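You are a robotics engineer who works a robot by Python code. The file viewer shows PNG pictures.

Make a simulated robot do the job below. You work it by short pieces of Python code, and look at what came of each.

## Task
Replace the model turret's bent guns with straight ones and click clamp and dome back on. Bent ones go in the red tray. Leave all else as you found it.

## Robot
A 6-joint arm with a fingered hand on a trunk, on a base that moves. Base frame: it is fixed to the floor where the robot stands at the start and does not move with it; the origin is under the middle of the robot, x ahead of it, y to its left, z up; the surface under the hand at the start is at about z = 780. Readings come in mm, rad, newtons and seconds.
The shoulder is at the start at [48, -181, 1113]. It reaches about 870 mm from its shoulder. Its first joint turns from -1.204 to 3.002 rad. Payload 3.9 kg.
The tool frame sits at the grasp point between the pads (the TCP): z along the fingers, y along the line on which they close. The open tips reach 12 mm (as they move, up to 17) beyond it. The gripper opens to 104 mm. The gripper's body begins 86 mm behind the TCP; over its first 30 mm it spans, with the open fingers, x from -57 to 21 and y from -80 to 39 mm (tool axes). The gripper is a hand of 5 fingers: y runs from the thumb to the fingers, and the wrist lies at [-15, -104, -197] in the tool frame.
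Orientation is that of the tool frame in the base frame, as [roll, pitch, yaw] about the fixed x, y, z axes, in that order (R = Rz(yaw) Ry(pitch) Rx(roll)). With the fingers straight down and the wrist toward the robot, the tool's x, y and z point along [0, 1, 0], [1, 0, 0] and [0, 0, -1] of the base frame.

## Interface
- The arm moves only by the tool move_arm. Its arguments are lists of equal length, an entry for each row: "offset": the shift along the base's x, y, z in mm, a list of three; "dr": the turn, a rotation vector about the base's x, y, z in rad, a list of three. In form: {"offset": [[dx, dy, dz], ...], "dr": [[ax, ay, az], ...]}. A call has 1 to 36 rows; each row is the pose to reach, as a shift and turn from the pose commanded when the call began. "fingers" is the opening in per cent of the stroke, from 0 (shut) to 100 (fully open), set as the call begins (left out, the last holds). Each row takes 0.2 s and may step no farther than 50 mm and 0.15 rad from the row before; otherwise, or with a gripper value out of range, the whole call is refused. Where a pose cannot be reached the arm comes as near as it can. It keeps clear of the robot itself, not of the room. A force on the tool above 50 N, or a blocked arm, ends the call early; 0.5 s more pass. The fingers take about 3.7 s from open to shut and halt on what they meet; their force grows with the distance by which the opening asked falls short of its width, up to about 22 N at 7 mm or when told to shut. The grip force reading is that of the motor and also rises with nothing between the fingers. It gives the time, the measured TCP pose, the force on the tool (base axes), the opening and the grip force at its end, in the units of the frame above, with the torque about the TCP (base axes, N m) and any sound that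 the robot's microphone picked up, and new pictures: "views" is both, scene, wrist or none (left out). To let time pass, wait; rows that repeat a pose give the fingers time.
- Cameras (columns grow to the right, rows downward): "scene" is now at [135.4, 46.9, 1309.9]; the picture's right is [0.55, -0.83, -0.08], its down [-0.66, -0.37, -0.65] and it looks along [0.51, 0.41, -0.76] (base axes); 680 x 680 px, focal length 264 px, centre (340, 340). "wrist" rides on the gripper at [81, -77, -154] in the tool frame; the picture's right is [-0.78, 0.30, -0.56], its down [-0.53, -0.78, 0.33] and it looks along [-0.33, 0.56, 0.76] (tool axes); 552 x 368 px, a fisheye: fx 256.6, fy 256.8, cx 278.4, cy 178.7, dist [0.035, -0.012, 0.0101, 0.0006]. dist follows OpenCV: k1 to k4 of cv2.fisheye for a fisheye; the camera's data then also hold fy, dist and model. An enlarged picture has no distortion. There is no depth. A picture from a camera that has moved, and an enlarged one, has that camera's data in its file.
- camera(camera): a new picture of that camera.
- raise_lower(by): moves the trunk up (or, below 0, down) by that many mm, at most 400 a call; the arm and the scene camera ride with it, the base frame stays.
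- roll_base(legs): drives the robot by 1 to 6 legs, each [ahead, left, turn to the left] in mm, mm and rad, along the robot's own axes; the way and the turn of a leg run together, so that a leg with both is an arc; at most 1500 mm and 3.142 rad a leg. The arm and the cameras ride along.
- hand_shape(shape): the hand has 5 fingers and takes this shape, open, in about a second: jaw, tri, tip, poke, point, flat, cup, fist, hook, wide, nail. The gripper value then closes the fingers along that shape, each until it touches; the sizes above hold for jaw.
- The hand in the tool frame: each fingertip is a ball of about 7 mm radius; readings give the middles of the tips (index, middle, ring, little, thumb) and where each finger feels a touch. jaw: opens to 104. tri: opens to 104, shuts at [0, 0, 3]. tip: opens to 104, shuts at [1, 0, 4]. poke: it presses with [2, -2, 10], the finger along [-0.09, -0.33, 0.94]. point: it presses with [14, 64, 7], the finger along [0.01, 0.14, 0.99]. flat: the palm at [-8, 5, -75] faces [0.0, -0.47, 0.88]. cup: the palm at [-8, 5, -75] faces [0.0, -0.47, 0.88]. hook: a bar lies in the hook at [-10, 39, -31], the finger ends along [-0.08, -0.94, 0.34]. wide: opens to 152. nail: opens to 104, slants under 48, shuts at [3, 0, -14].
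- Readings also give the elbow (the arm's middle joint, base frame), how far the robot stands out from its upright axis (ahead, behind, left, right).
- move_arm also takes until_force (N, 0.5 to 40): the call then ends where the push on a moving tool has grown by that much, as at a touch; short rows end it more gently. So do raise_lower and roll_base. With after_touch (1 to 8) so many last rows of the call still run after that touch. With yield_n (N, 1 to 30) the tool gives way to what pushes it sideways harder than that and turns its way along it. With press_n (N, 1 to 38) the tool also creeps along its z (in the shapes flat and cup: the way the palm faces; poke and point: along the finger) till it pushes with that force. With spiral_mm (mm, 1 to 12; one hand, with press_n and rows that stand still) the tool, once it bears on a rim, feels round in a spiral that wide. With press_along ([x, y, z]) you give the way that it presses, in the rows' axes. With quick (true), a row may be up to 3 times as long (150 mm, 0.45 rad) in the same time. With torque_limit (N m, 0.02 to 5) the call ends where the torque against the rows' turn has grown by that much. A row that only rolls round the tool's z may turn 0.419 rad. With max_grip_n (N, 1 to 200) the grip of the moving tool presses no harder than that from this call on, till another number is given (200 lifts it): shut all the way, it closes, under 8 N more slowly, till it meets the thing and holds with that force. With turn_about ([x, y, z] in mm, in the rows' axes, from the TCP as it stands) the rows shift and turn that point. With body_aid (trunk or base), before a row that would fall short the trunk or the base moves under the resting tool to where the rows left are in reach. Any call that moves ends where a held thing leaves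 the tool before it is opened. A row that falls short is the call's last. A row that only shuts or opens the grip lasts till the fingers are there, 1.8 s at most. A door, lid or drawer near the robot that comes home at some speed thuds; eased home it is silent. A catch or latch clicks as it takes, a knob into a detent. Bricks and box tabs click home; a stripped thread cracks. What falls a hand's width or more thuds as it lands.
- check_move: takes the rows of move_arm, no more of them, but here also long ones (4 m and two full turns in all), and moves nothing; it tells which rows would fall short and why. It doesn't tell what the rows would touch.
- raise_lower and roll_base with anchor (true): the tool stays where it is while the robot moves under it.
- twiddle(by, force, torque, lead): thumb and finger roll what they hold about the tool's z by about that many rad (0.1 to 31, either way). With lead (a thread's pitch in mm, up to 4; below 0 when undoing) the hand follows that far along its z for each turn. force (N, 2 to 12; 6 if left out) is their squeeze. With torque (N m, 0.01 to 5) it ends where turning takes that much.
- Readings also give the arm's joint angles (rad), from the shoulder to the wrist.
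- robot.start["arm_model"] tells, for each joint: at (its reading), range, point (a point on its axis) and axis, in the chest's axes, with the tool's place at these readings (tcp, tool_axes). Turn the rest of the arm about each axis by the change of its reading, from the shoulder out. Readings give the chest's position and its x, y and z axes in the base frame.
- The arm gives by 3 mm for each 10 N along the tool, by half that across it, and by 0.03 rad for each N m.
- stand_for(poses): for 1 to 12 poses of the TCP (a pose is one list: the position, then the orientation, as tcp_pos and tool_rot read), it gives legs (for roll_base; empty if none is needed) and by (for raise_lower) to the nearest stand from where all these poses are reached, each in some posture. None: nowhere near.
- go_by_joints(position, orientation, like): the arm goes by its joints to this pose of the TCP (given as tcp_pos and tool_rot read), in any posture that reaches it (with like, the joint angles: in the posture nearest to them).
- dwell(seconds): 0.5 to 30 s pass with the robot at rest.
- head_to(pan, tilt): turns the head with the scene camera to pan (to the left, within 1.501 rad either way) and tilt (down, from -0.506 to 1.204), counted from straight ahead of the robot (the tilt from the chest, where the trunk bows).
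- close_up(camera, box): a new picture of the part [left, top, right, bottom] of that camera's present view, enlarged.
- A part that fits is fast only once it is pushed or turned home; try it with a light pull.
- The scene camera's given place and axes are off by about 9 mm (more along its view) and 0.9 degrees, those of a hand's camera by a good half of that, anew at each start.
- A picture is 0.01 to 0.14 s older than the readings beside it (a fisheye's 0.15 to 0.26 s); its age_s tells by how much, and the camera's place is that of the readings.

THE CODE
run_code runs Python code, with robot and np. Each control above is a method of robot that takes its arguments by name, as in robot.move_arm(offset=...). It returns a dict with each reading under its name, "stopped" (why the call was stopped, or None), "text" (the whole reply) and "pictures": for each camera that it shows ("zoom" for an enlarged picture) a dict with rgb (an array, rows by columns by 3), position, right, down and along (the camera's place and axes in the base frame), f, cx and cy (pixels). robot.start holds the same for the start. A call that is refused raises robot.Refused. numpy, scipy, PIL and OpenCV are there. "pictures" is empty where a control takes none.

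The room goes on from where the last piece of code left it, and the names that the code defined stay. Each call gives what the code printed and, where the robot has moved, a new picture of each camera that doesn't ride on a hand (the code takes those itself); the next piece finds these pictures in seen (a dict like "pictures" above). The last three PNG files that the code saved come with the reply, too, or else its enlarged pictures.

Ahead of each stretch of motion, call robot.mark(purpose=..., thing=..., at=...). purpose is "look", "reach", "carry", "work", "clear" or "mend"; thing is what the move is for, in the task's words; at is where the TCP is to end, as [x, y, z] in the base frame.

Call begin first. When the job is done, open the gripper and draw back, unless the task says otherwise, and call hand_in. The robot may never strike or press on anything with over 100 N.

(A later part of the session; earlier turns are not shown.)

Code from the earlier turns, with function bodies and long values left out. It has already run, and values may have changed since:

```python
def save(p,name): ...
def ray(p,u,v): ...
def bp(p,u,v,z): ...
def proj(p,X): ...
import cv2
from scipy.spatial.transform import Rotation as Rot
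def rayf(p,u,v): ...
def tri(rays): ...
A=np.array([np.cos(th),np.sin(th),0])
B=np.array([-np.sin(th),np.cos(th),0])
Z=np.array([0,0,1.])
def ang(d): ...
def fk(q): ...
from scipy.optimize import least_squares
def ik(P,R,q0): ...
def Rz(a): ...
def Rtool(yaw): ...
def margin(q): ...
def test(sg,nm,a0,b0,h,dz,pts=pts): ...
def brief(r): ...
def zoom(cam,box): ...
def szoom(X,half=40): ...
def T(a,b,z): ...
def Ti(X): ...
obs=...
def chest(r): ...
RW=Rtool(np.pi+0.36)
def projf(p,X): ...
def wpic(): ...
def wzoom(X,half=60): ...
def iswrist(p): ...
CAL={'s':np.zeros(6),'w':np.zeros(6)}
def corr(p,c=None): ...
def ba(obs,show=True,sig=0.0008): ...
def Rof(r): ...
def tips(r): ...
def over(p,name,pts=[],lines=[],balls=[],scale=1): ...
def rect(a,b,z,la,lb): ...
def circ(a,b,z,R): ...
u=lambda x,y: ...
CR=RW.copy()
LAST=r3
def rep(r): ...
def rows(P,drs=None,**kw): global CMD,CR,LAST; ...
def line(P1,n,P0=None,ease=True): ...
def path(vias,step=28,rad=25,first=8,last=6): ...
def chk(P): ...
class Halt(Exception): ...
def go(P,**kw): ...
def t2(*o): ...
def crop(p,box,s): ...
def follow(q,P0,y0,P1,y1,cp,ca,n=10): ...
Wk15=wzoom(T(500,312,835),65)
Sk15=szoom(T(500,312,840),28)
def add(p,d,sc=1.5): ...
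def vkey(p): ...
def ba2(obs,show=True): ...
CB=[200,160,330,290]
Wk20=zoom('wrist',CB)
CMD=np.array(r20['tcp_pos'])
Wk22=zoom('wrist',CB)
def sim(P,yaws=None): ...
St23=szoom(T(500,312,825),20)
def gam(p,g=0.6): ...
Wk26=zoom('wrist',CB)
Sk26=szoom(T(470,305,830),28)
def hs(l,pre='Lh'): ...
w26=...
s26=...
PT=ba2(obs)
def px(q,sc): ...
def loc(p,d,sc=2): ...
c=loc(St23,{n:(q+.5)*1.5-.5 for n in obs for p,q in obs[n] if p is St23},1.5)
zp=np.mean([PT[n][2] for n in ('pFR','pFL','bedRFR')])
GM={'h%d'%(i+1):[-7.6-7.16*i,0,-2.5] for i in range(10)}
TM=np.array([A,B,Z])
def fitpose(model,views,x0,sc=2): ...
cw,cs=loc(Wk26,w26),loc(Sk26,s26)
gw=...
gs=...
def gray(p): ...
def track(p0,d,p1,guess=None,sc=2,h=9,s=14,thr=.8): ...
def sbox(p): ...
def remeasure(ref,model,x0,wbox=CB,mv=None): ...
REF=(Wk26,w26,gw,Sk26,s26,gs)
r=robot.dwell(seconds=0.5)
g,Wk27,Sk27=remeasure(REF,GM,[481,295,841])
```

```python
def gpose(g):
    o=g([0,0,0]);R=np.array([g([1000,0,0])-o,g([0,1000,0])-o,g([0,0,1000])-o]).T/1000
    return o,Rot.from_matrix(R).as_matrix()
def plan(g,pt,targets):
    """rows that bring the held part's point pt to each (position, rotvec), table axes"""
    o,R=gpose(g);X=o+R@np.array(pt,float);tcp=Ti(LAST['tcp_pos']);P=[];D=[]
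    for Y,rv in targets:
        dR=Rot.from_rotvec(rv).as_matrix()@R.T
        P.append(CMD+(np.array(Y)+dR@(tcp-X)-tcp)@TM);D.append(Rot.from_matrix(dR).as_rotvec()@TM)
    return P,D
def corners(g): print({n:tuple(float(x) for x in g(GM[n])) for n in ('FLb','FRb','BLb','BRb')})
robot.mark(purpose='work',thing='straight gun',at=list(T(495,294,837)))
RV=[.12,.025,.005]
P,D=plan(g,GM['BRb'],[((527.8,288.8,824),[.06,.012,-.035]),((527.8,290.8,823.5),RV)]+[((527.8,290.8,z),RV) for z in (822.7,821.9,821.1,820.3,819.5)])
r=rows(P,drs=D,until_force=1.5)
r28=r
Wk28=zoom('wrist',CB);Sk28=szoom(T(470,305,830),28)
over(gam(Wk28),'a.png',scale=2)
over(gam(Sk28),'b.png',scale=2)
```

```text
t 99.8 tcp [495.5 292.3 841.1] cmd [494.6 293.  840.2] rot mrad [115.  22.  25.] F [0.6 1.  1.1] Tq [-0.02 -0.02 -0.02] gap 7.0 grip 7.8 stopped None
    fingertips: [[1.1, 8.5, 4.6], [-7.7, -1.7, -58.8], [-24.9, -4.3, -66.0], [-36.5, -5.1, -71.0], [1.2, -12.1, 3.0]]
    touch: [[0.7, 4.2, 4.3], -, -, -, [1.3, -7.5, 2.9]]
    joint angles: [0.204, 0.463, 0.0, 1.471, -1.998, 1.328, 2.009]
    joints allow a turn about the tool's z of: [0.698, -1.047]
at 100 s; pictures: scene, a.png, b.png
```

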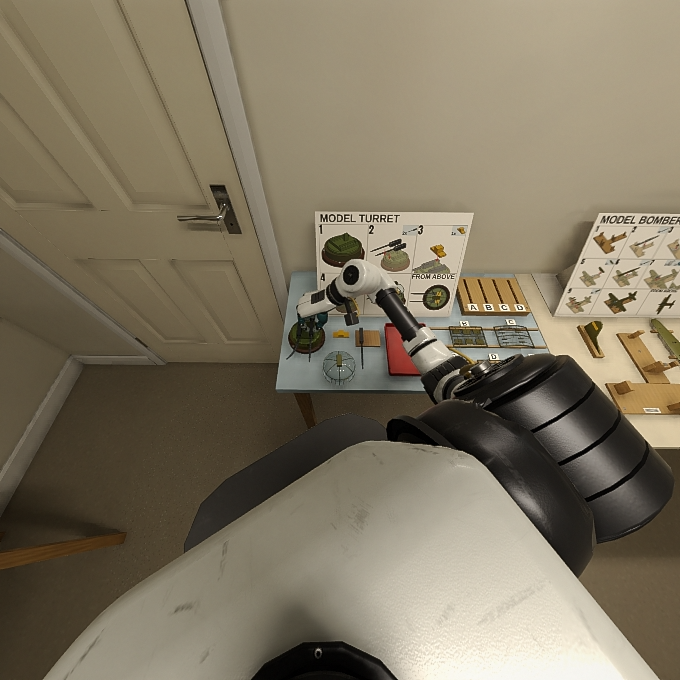

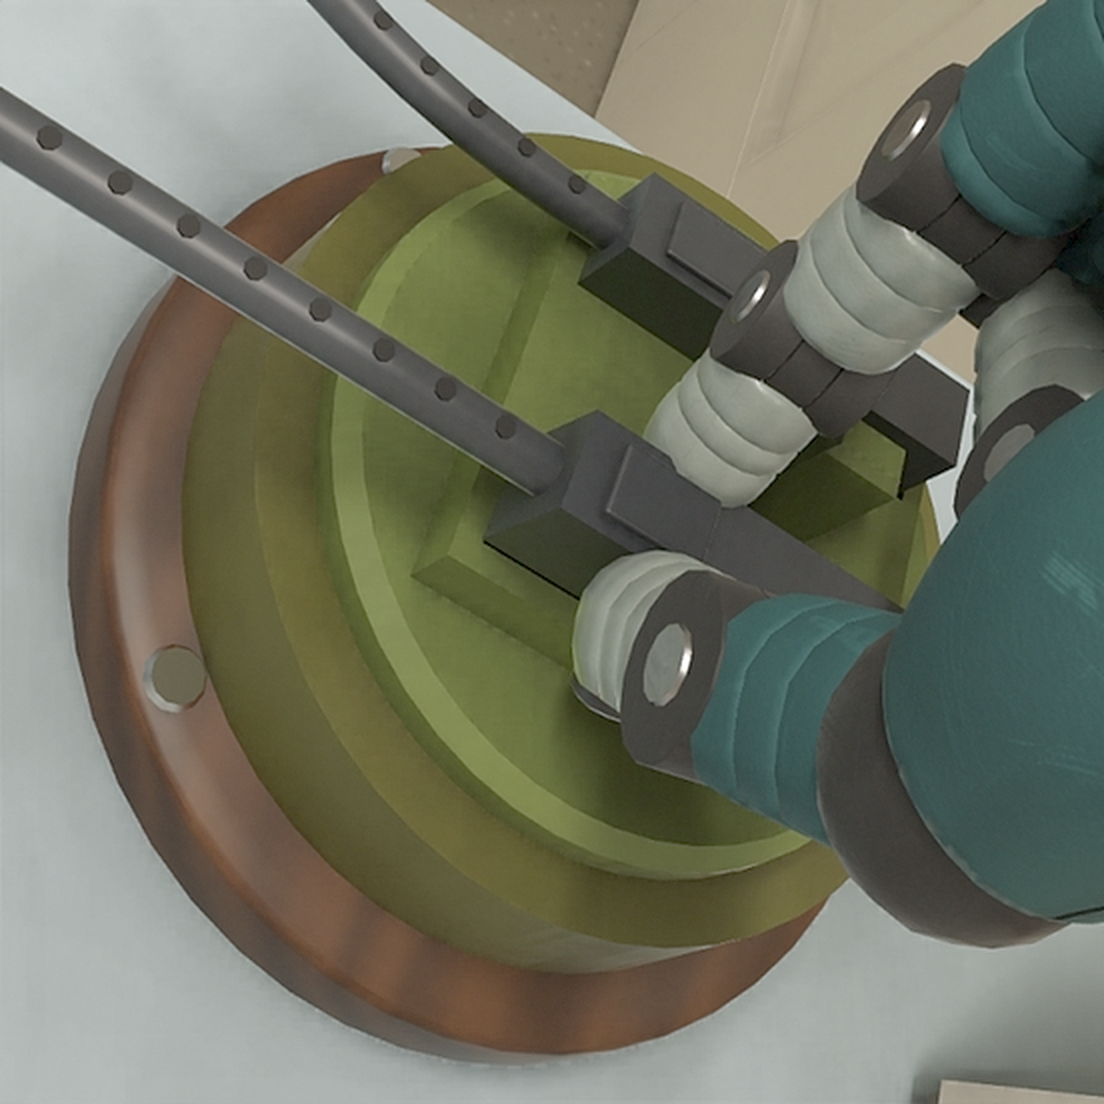

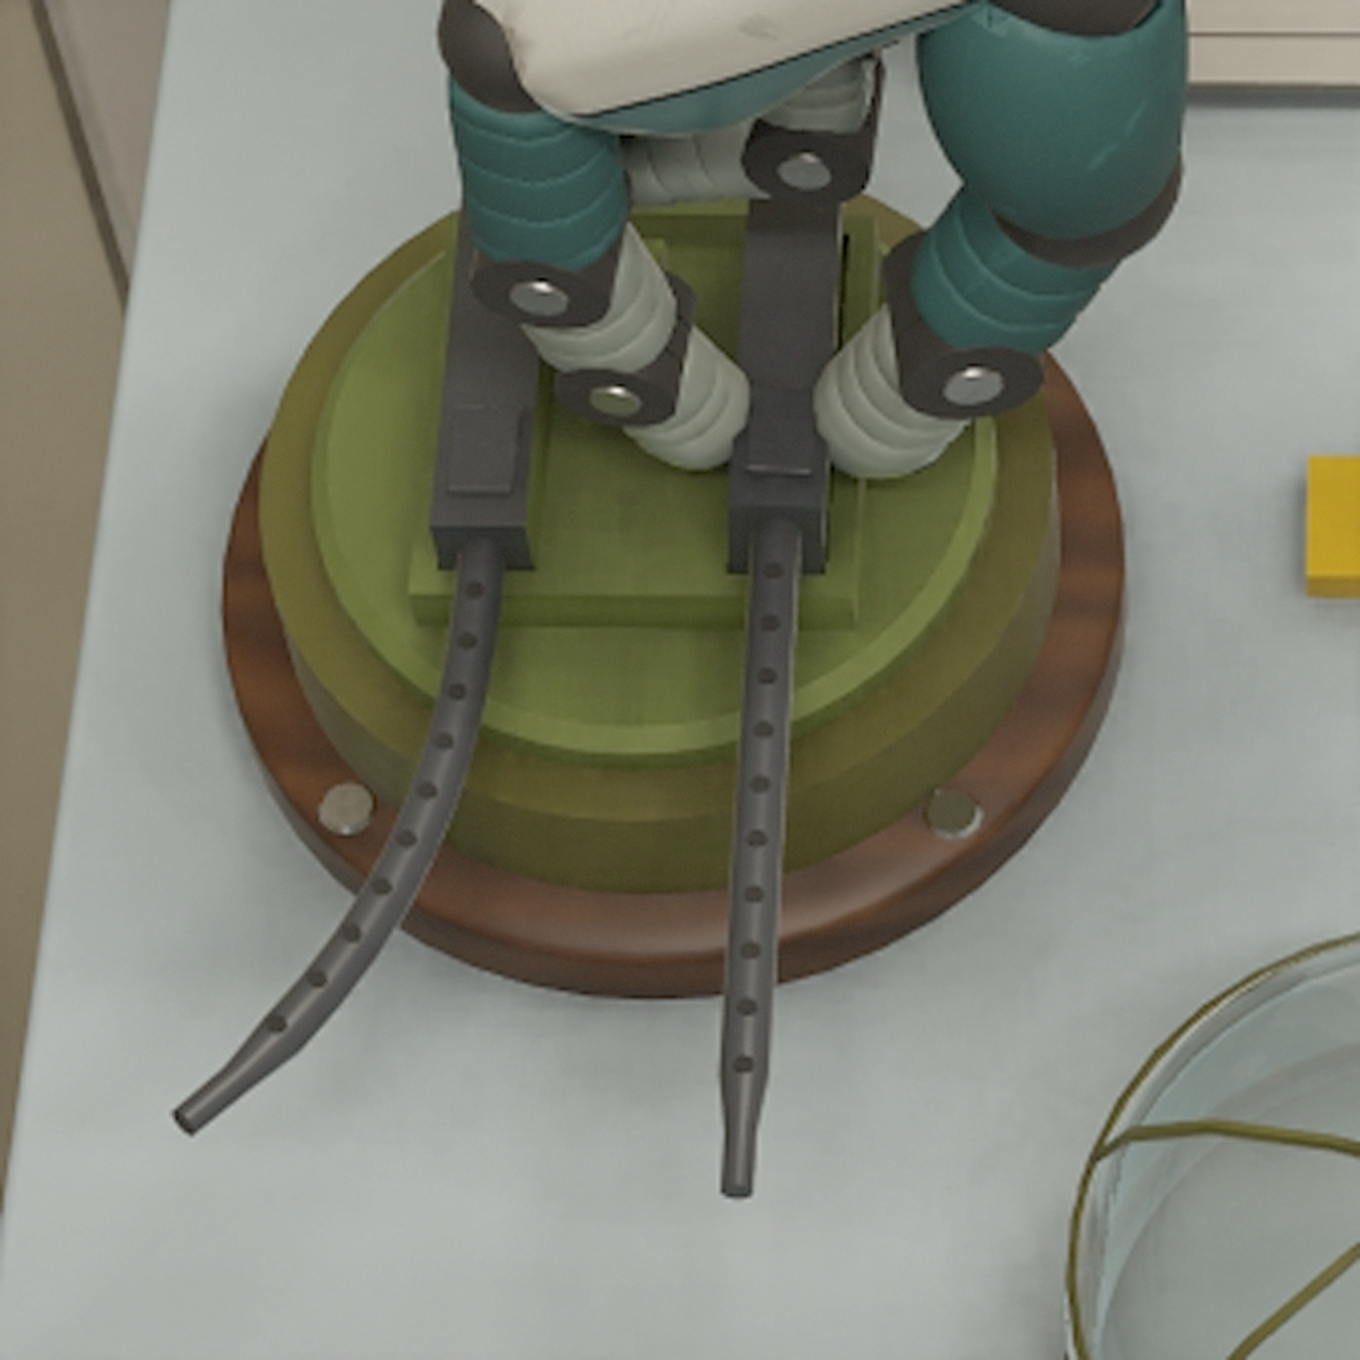

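```python
w28=dict(hs([(577,184),(527,146),(478,107),(430,65),(382,21)]),screw=(175,678),sheetBL=(941,1081),pFR=(446,558),LFL=(654,174),LFR=(628,249),LBL=(968,389),LBR=(955,468))
s28=dict(hs([(475,589),(467,640),(457,691),(444,741),(427,790)]),screw=(955,813),screwL=(346,809),pFL=(408,591),pFR=(856,598),LFL=(431,526),LFR=(525,528))
gw28=dict(hs([(506,426),(446,388),(384,349),(320,309),(255,268),(189,226),(120,182),(50,137)],'h'),FL=(599,409),FR=(561,506),FRb=(484,540))
gs28=dict(hs([(773,569),(770,622),(767,676),(763,729),(760,784),(757,838),(753,894),(750,950),(746,1006),(743,1064)],'h'),FL=(728,503),FR=(822,510),FRb=(823,573),FLb=(728,567))
for i in range(10): GM['h%d'%(i+1)]=[-7.4-7.15*i,0,-2.7]
cw,cs=loc(Wk28,w28),loc(Sk28,s28)
g=fitpose(GM,[(cw,gw28),(cs,gs28)],[481,295,838]);corners(g)
```

```text
loc shift [ 0.73 -0.43  0.84] rms px 0.81
loc shift [ 0.02 -0.01 -0.07] rms px 0.44
pose [480.96 292.92 837.94] rot mrad [97. 12. 15.] sd [0.06 0.1  0.16] [9. 4. 2.] rms 1.28
{'FLb': (480.68, 299.94, 822.55), 'FRb': (480.83, 289.0, 821.48), 'BLb': (528.47, 300.67, 821.99), 'BRb': (528.62, 289.72, 820.93)}
at 100 s; pictures: none, as the robot has not moved
```

```python
tg=[((529.2,289.0,820.9),[.1,.012,.01]),((529.7,288.0,820.6),[.09,.005,.005]),((529.7,288.0,820.0),[.06,0,.005]),((529.4,288.4,819.2),[.03,0,.005])]+[((529.2,288.9,z),[0,0,.005]) for z in (818.4,817.4,816.4,815.6)]
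P,D=plan(g,GM['BRb'],tg)
r=rows(P,drs=D,until_force=3)
r29=r
Wk29=zoom('wrist',CB);Sk29=szoom(T(470,305,830),28)
over(gam(Wk29),'a.png',scale=2)
over(gam(Sk29),'b.png',scale=2)
```

```text
t 102.2 tcp [494.4 294.7 835.4] cmd [494.4 294.7 835.4] rot mrad [18. 10. 15.] F [ 0.2 -0.5  1.8] Tq [ 0.03 -0.    0.01] gap 8.0 grip 8.0 stopped stopped in row 8: the force on the tool changed by as much as was asked; the commanded pose now lies on the row's line, as far along as the tool got
    fingertips: [[1.1, 8.5, 4.6], [-7.7, -1.7, -58.8], [-24.9, -4.3, -66.0], [-36.5, -5.1, -71.0], [-0.2, -12.4, 1.8]]
    touch: [[2.2, 4.8, 4.6], -, -, -, [-0.3, -7.6, 3.4]]
    joint angles: [0.234, 0.429, 0.0, 1.494, -2.136, 1.393, 2.072]
    joints allow a turn about the tool's z of: [0.698, -1.047]
    stopped in row 8: the force on the tool changed by as much as was asked; the commanded pose now lies on the row's line, as far along as the tool got
at 102 s; pictures: scene, a.png, b.png
```

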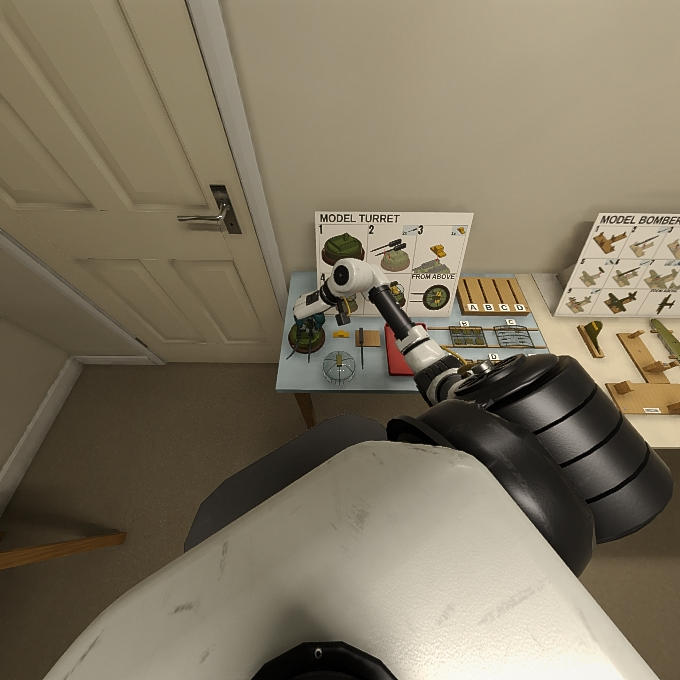

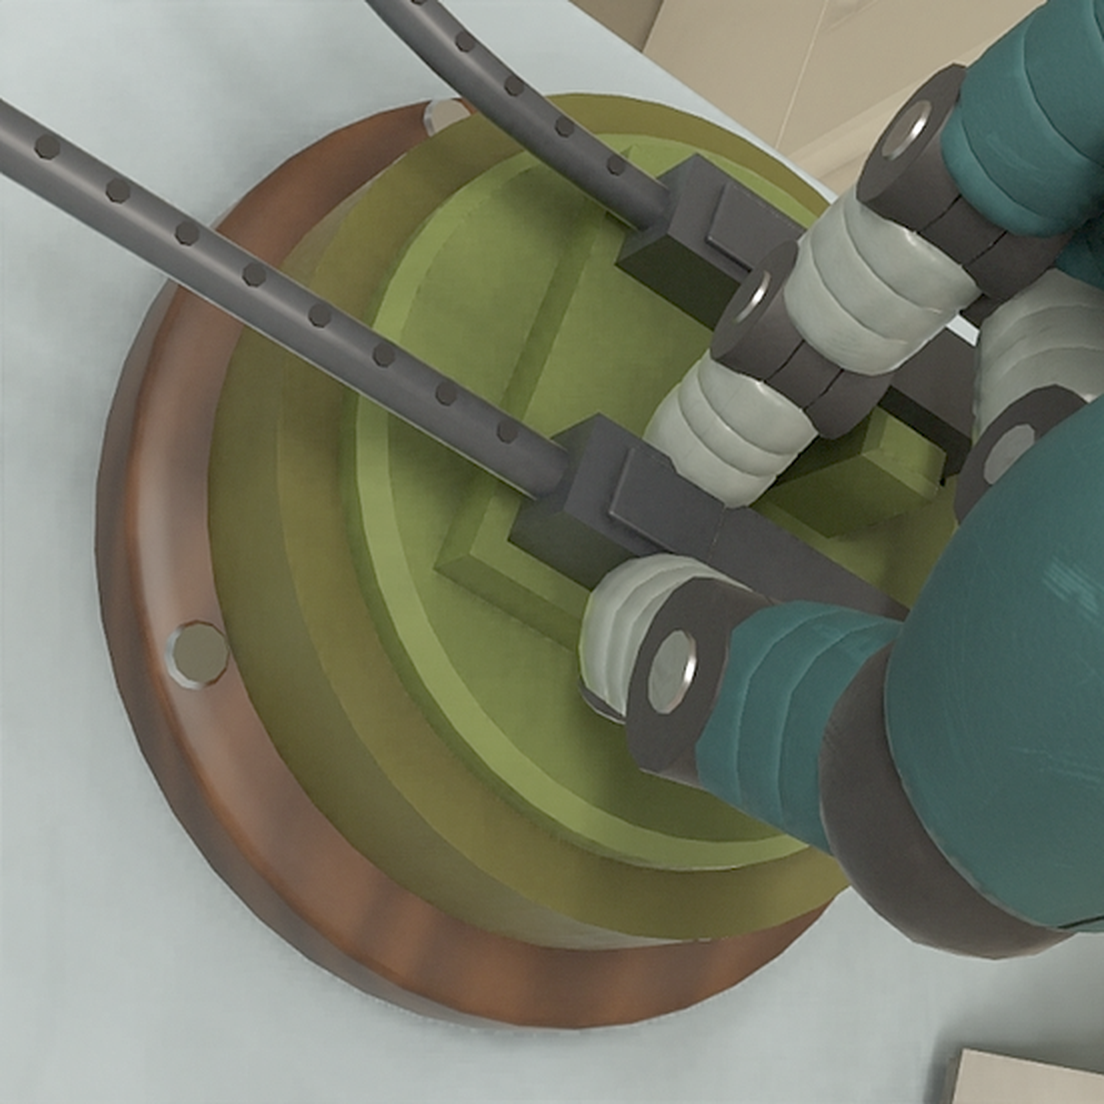

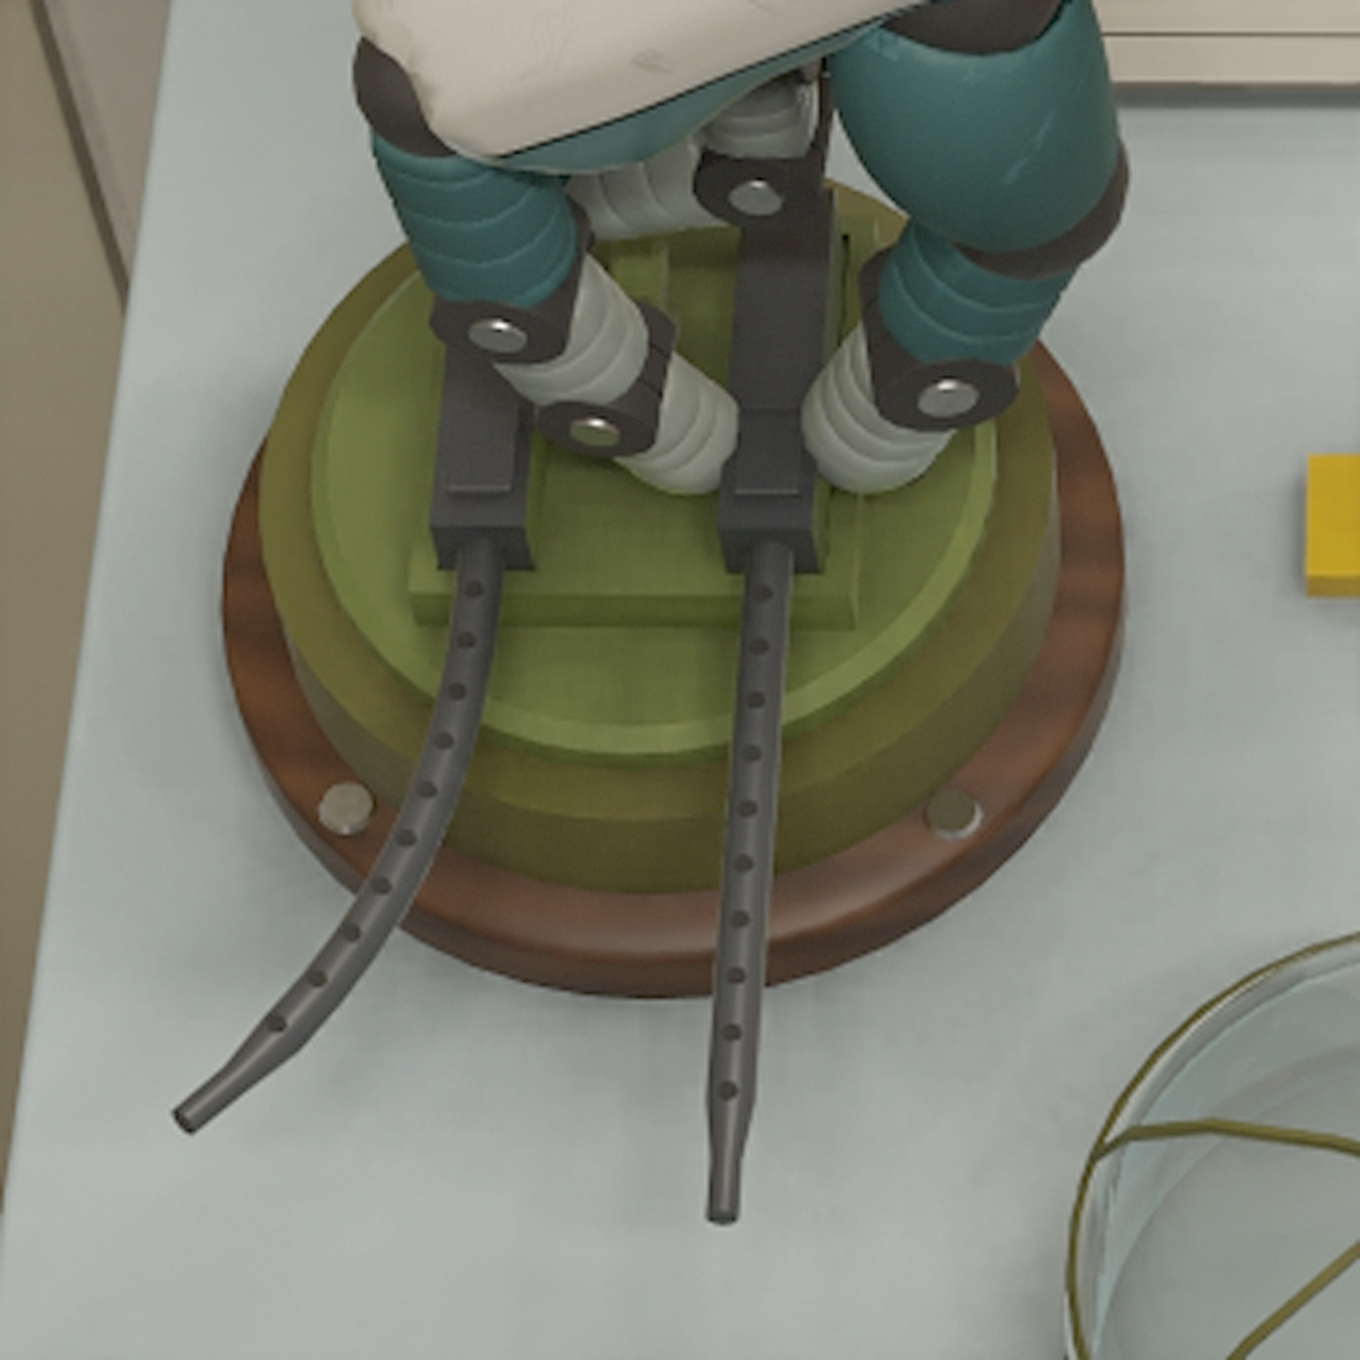

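```python
def turnto(Rt,n,k0=0,k1=None):
    d=Rot.from_matrix(Rt@CR.T).as_rotvec();k1=n-1 if k1 is None else k1
    return [d*np.clip((i-k0+1)/(k1-k0+1),0,1) for i in range(n)]
robot.mark(purpose='clear',thing='straight gun',at=list(CMD+Z*18))
r=go([CMD],fingers=15.5)
robot.mark(purpose='reach',thing='bent gun',at=list(T(493.5,329,837)))
P=path([CMD+Z*21,T(493.5,328.8,857),T(493.5,328.8,850)],rad=8,step=14,last=4);P+=[P[-1]]
r=go(P,drs=turnto(RW,len(P),2,len(P)-3))
r30=r
Wk30=zoom('wrist',CB);Sk30=szoom(T(490,315,835),24)
L=[rect(505,294.3,832.3,47.8,11),rect(504.7,328.4,832.3,47.8,11)]
over(gam(Wk30),'a.png',balls=tips(r)[[0,4]],lines=L,scale=1.5)
over(gam(Sk30),'b.png',balls=tips(r)[[0,4]],lines=L,scale=1.5)
```

```text
t 103.2 tcp [495.2 294.5 835.2] cmd [494.4 294.7 835.4] rot mrad [18. 12. 15.] F [-0.5 -0.8  1.2] Tq [ 0.04 -0.01 -0.01] gap 15.2 grip 0.1 stopped None
    mean force: [0.29, -0.46, 1.01]
    fingertips: [[0.8, 12.8, 2.8], [-7.7, -1.7, -58.8], [-24.9, -4.3, -66.0], [-36.5, -5.1, -71.0], [-0.4, -14.4, 3.6]]
    touch: [[3.6, 13.9, 12.3], -, -, -, -]
    joint angles: [0.232, 0.431, 0.0, 1.494, -2.135, 1.393, 2.07]
    joints allow a turn about the tool's z of: [0.698, -1.047]
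t 104.8 tcp [495.7 329.2 849.3] cmd [493.5 328.8 850. ] rot mrad [-1.  5. -1.] F [ 0.2 -0.9 -0.7] Tq [-0.02 -0.    0.01] gap 17.5 grip 0.1 stopped None
    fingertips: [[0.0, 15.0, 4.0], [-9.1, -2.8, -47.5], [-25.7, -7.4, -55.5], [-36.4, -7.7, -61.7], [-0.4, -14.4, 3.6]]
    joint angles: [0.295, 0.346, 0.0, 1.511, -2.251, 1.445, 2.136]
    joints allow a turn about the tool's z of: [0.698, -1.047]
at 105 s; pictures: scene, a.png, b.png
```

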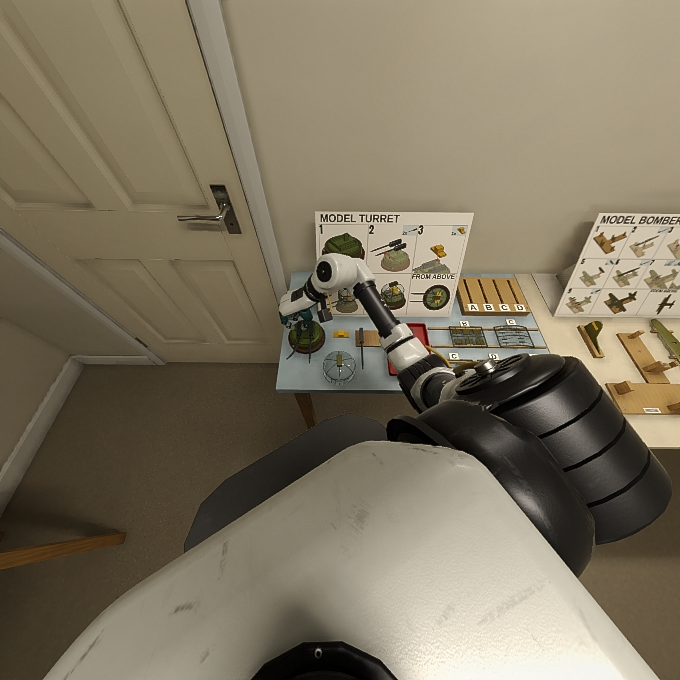

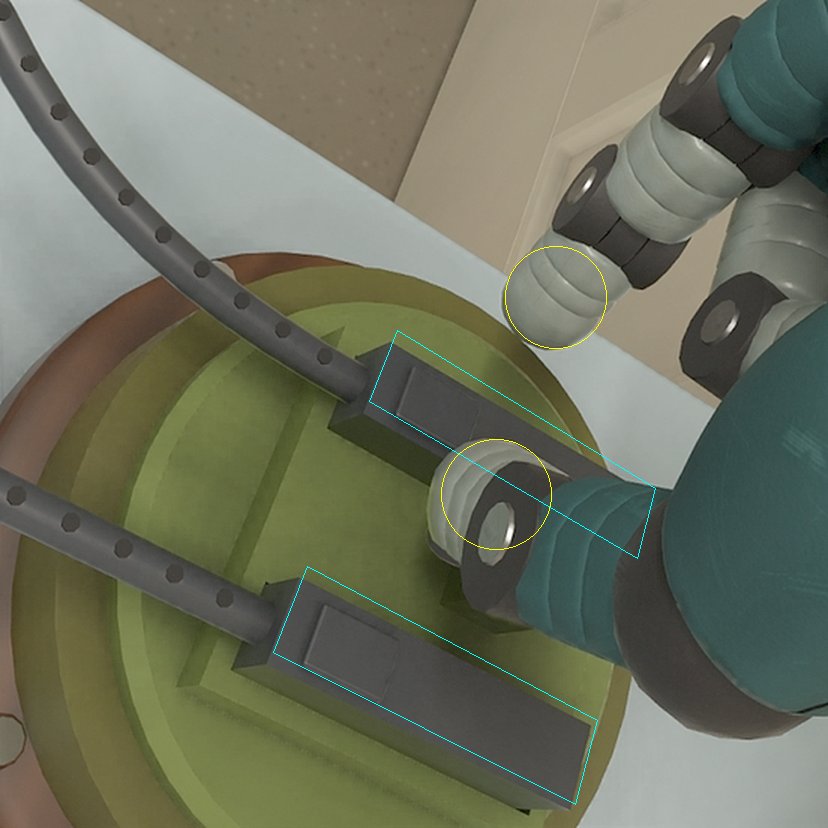

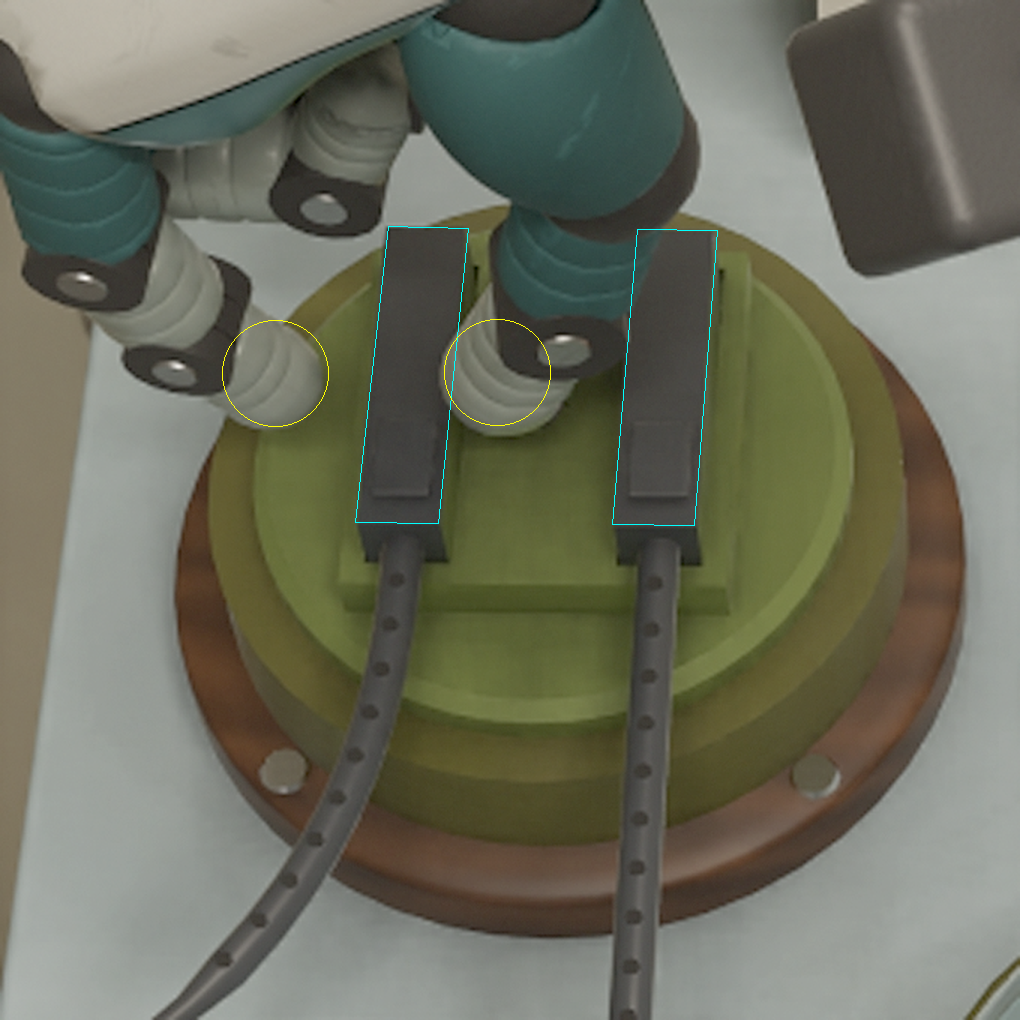

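```python
P=line(CMD+T(-2,-0.6,-9),3,ease=False);P+=line(CMD+T(-2,-0.6,-16),6,P0=P[-1],ease=False)
r=rows(P,until_force=2)
if Ti(r['tcp_pos'])[2]<838.5:
    r=rows([CMD]*2,fingers=0,max_grip_n=8,press_n=1.5)
    r31=r
    Wk31=zoom('wrist',CB)
    robot.mark(purpose='carry',thing='bent gun',at=list(T(494,30,802)))
    r=go(line(CMD+Z*14,4))
r32=r
Wk32=zoom('wrist',CB);Sk32=szoom(T(490,315,835),24)
over(gam(Wk32),'a.png',scale=1.5)
over(gam(Sk32),'b.png',scale=1.5)
```

```text
t 107.2 tcp [492.2 328.6 836.2] cmd [492.2 328.6 836.2] rot mrad [-1.  3. -1.] F [0.2 0.2 0.8] Tq [-0.   -0.03 -0.03] gap 18.5 grip 0.1 stopped stopped in row 9: the force on the tool changed by as much as was asked; the commanded pose now lies on the row's line, as far along as the tool got
    fingertips: [[0.0, 15.0, 4.0], [-9.1, -2.8, -47.5], [-25.7, -7.4, -55.5], [-36.4, -7.7, -61.7], [-0.9, -15.5, 3.5]]
    touch: [-, -, -, -, [4.0, -19.2, 11.9]]
    joint angles: [0.278, 0.337, 0.0, 1.489, -2.255, 1.415, 2.11]
    joints allow a turn about the tool's z of: [0.698, -1.047]
    stopped in row 9: the force on the tool changed by as much as was asked; the commanded pose now lies on the row's line, as far along as the tool got
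t 108.7 tcp [491.9 328.9 836. ] cmd [491.9 328.9 836. ] rot mrad [-1.  3. -1.] F [ 0.6  0.5 -0.1] Tq [-0.04 -0.01  0.  ] gap 9.1 grip 7.9 stopped None
    mean force: [-0.19, 0.35, 0.63]
    fingertips: [[0.9, 8.2, 3.7], [-8.4, -3.7, -53.4], [-24.8, -7.3, -60.5], [-35.8, -7.6, -67.0], [0.2, -11.5, 1.9]]
    touch: [[1.3, 5.2, 3.8], -, -, -, [0.4, -6.0, 1.6]]
    joint angles: [0.278, 0.337, 0.0, 1.489, -2.257, 1.415, 2.108]
    joints allow a turn about the tool's z of: [0.698, -1.047]
t 109.8 tcp [491.8 328.2 849.9] cmd [491.9 328.9 850. ] rot mrad [ 2.  3. -1.] F [-0.4 -0.3  0.1] Tq [-0.03  0.01 -0.01] gap 10.1 grip 7.6 stopped None
    fingertips: [[0.6, 10.4, 4.1], [-9.7, -2.1, -58.4], [-25.3, -4.8, -64.7], [-37.0, -6.0, -69.6], [0.2, -10.8, 1.8]]
    touch: [[0.9, 3.7, 3.4], -, -, -, [-0.1, -5.8, 2.1]]
    joint angles: [0.286, 0.346, 0.0, 1.524, -2.251, 1.443, 2.14]
    joints allow a turn about the tool's z of: [0.698, -1.047]
at 110 s; pictures: scene, a.png, b.png
```

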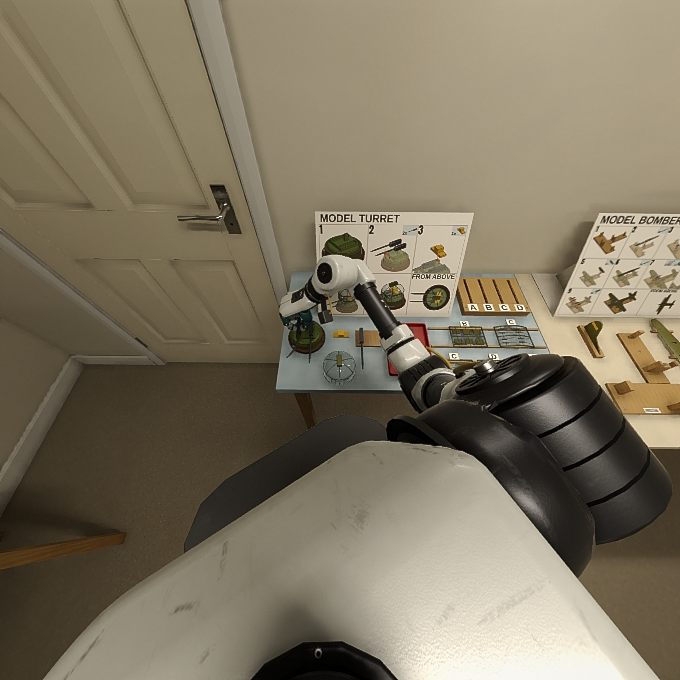

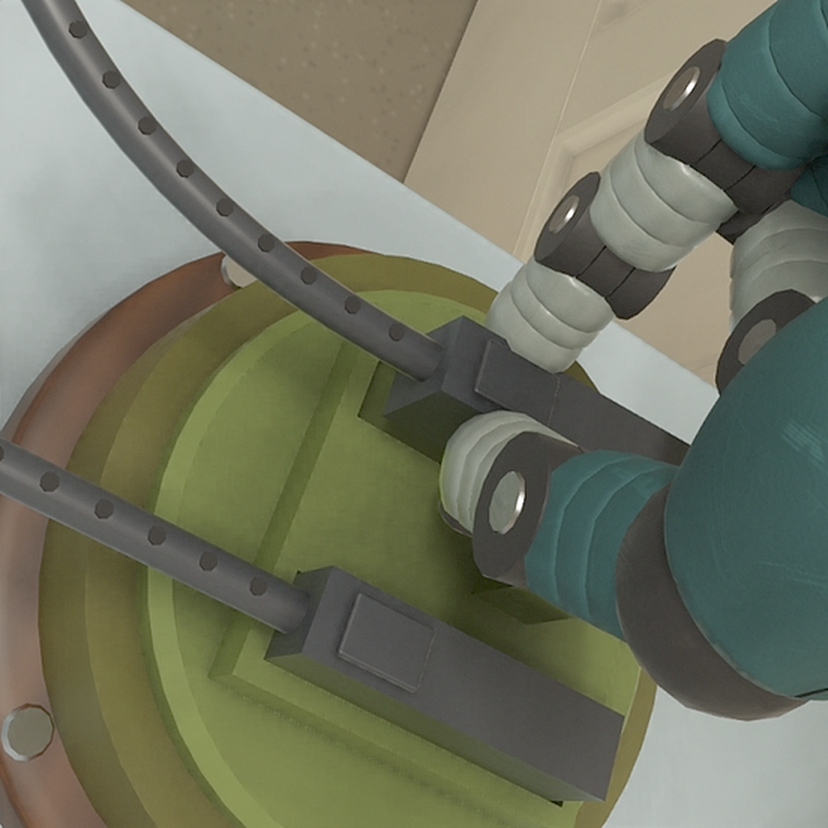

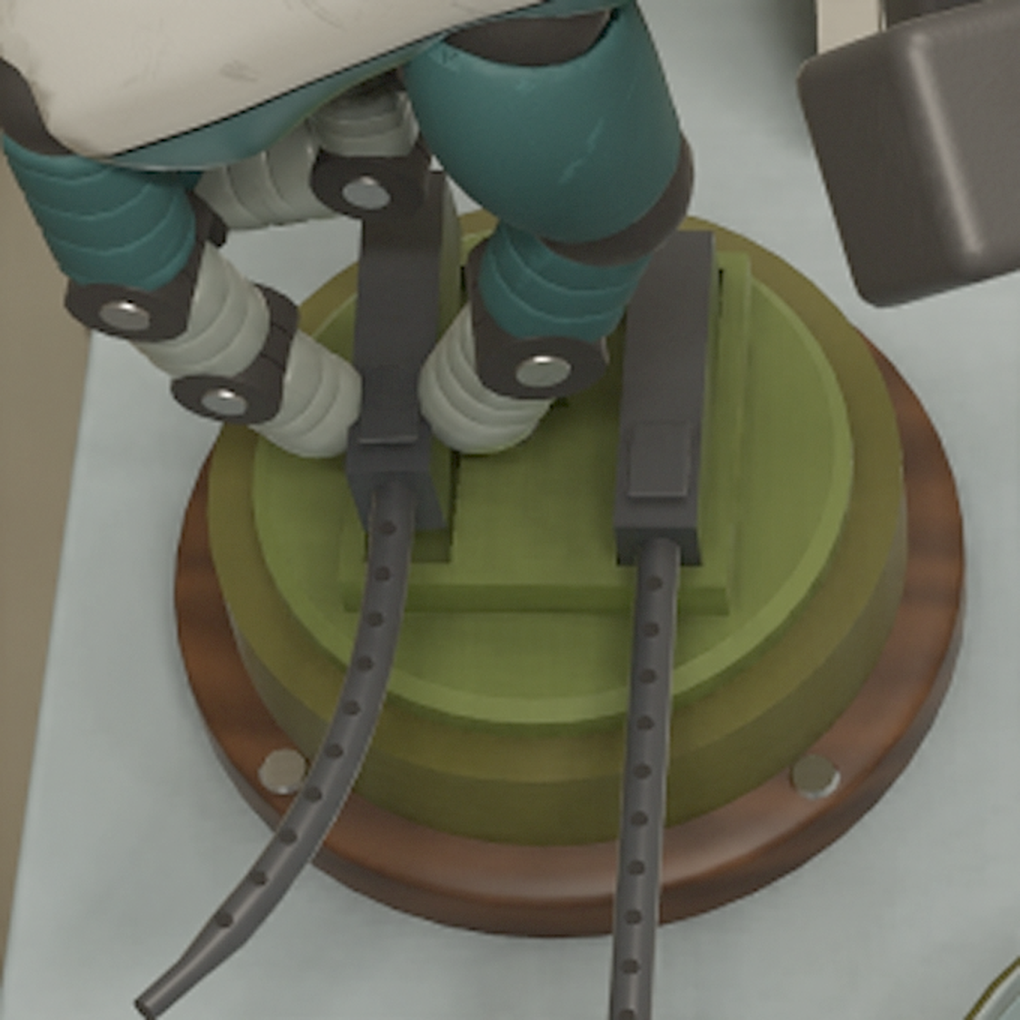

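```python
P=path([CMD+Z*30,T(497,155,880),T(494,38,838),T(494,31,809)],step=30);chk(P)
r=go(P)
r=rows(line(T(494,31,797),7,ease=False),until_force=2)
r33=r
Wk33=zoom('wrist',[130,100,350,320]);over(Wk33,'a.png',scale=1.5)
St33=szoom(T(490,312,825),24);over(gam(St33),'c.png',scale=1.5)
```

```text
every row is in reach 16
t 113.3 tcp [494.4  28.9 807. ] cmd [494.  31. 809.] rot mrad [ 2.  3. -1.] F [0.1 0.5 0.2] Tq [-0.02  0.02 -0.04] gap 10.1 grip 7.8 stopped None
    fingertips: [[1.3, 9.6, 4.8], [-9.7, -2.1, -58.4], [-25.3, -4.8, -64.7], [-37.0, -6.0, -69.6], [0.2, -10.8, 1.8]]
    touch: [[1.1, 4.9, 2.7], -, -, -, [-0.4, -6.8, 2.2]]
    joint angles: [-0.377, 1.096, 0.0, 1.389, -1.229, 0.976, 1.557]
    joints allow a turn about the tool's z of: [1.222, -1.222]
t 115.2 tcp [494.2  30.2 801.6] cmd [494.2  30.2 801.6] rot mrad [ 2.  3. -1.] F [0.4 0.1 1.1] Tq [-0.   -0.03 -0.01] gap 10.5 grip 8.5 stopped stopped in row 7: the force on the tool changed by as much as was asked; the commanded pose now lies on the row's line, as far along as the tool got
    fingertips: [[1.5, 9.3, 3.2], [-9.7, -2.1, -58.4], [-24.7, -4.1, -66.3], [-37.0, -6.0, -69.6], [1.2, -12.7, 2.1]]
    touch: [[0.3, 4.1, 3.0], -, -, -, [1.2, -6.2, 1.6]]
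    joint angles: [-0.356, 1.066, 0.0, 1.37, -1.257, 0.991, 1.552]
    joints allow a turn about the tool's z of: [0.698, -1.222]
    stopped in row 7: the force on the tool changed by as much as was asked; the commanded pose now lies on the row's line, as far along as the tool got
at 115 s; pictures: scene, a.png, c.png
```

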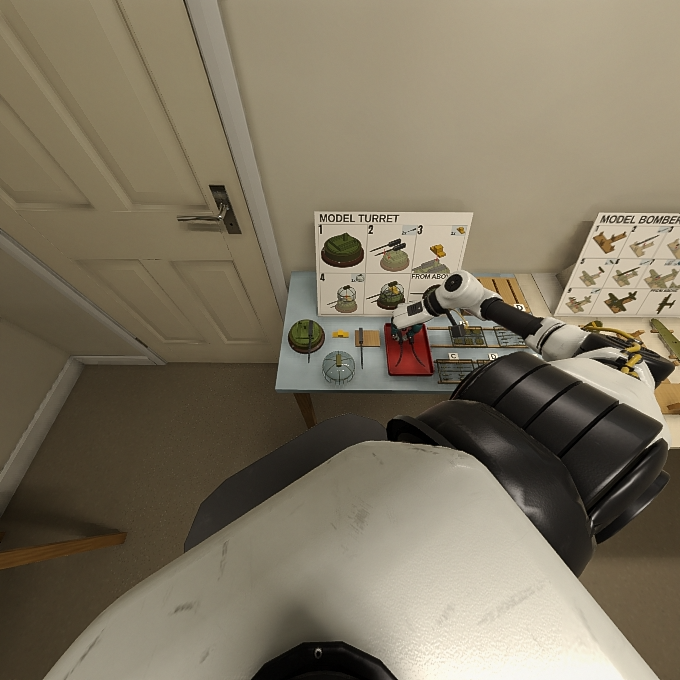

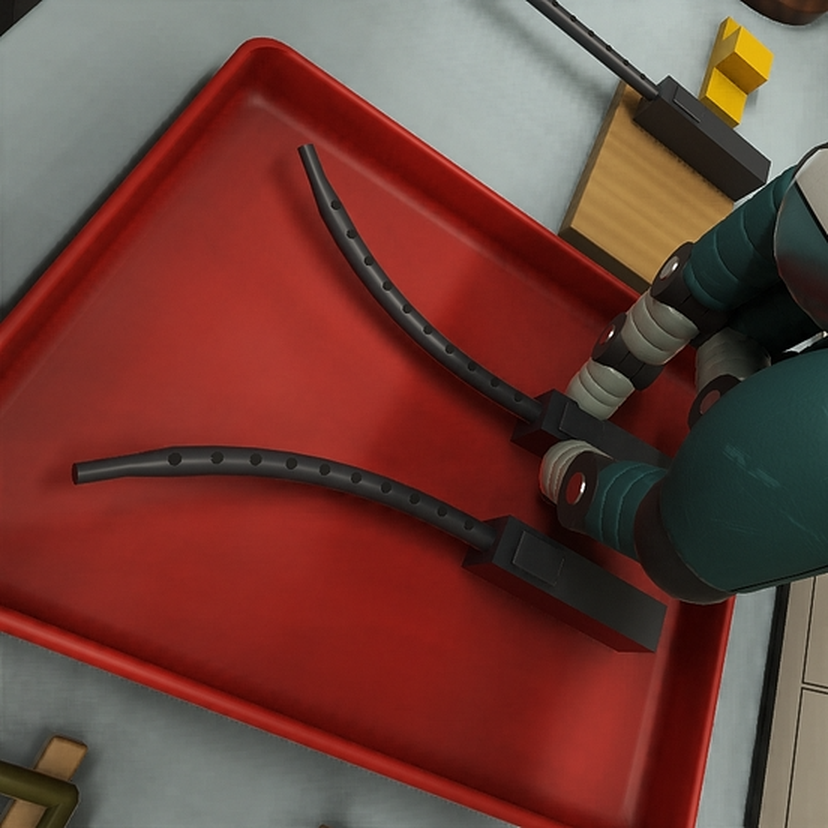

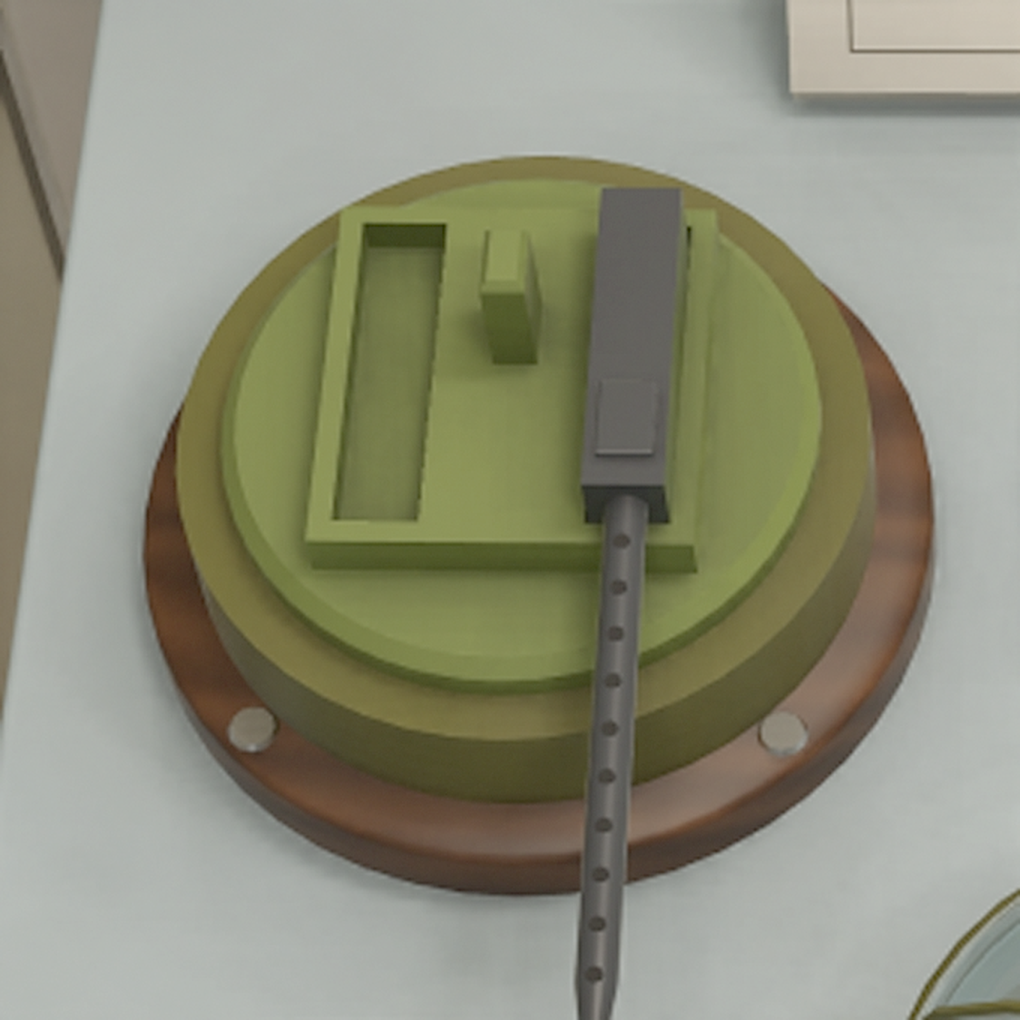

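```python
robot.mark(purpose='clear',thing='bent gun',at=list(T(494,30,830)))
r=go([CMD],fingers=19)
robot.mark(purpose='reach',thing='straight gun',at=list(T(493.5,147.5,807)))
P=path([T(494,30,834),T(493.3,147.3,836),T(493.3,147.3,819)],rad=14);chk(P)
r=go(P,fingers=22)
e=T(494,147.5,807.3)-np.array(r['tcp_pos']);print(Ti(e))
r=go(line(CMD+e,3)+[CMD+e],until_force=3)
r34=r
Wk34=zoom('wrist',CB);Sk34=szoom(T(480,147,805),28)
L=[rect(503.4,147.6,803.7,47.8,11)]
over(gam(Wk34),'a.png',balls=tips(r)[[0,4]],lines=L,scale=1.5)
over(gam(Sk34),'b.png',balls=tips(r)[[0,4]],lines=L,scale=1.5)
```

```text
t 116.5 tcp [494.2  30.1 801.5] cmd [494.2  30.2 801.6] rot mrad [ 2.  3. -1.] F [-0.5 -0.4 -0.4] Tq [ 0.01 -0.01  0.04] gap 20.6 grip 0.1 stopped None
    mean force: [0.0, 0.03, 0.2]
    fingertips: [[0.6, 16.6, 3.5], [-8.8, -4.1, -49.5], [-25.2, -7.2, -59.6], [-36.8, -8.6, -66.1], [-0.4, -15.6, 2.6]]
    joint angles: [-0.356, 1.066, 0.0, 1.37, -1.258, 0.991, 1.552]
    joints allow a turn about the tool's z of: [0.698, -1.222]
every row is in reach 9
t 118.7 tcp [492.2 147.4 819.3] cmd [493.3 147.3 819. ] rot mrad [-1.  3. -1.] F [1.1 0.  0.2] Tq [ 0.02 -0.02 -0.04] gap 24.7 grip 0.1 stopped None
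    fingertips: [[0.1, 18.1, 4.6], [-7.8, -4.2, -46.9], [-24.9, -7.2, -56.7], [-36.3, -7.7, -62.2], [0.5, -19.2, 1.8]]
    joint angles: [-0.079, 0.827, 0.0, 1.517, -1.702, 1.159, 1.92]
    joints allow a turn about the tool's z of: [0.698, -1.047]
[  1.756   0.14  -12.   ]
t 119.7 tcp [494.5 148.8 807.2] cmd [495.1 147.4 807. ] rot mrad [-1.  3. -1.] F [ 0.5 -0.1  0.2] Tq [0.   0.   0.01] gap 24.7 grip 0.0 stopped None
    fingertips: [[0.1, 18.1, 4.6], [-7.8, -4.2, -46.9], [-24.9, -7.2, -56.7], [-36.3, -7.7, -62.2], [0.5, -19.2, 1.8]]
    joint angles: [-0.063, 0.794, 0.0, 1.475, -1.723, 1.162, 1.883]
    joints allow a turn about the tool's z of: [0.698, -1.047]
at 120 s; pictures: scene, a.png, b.png
```

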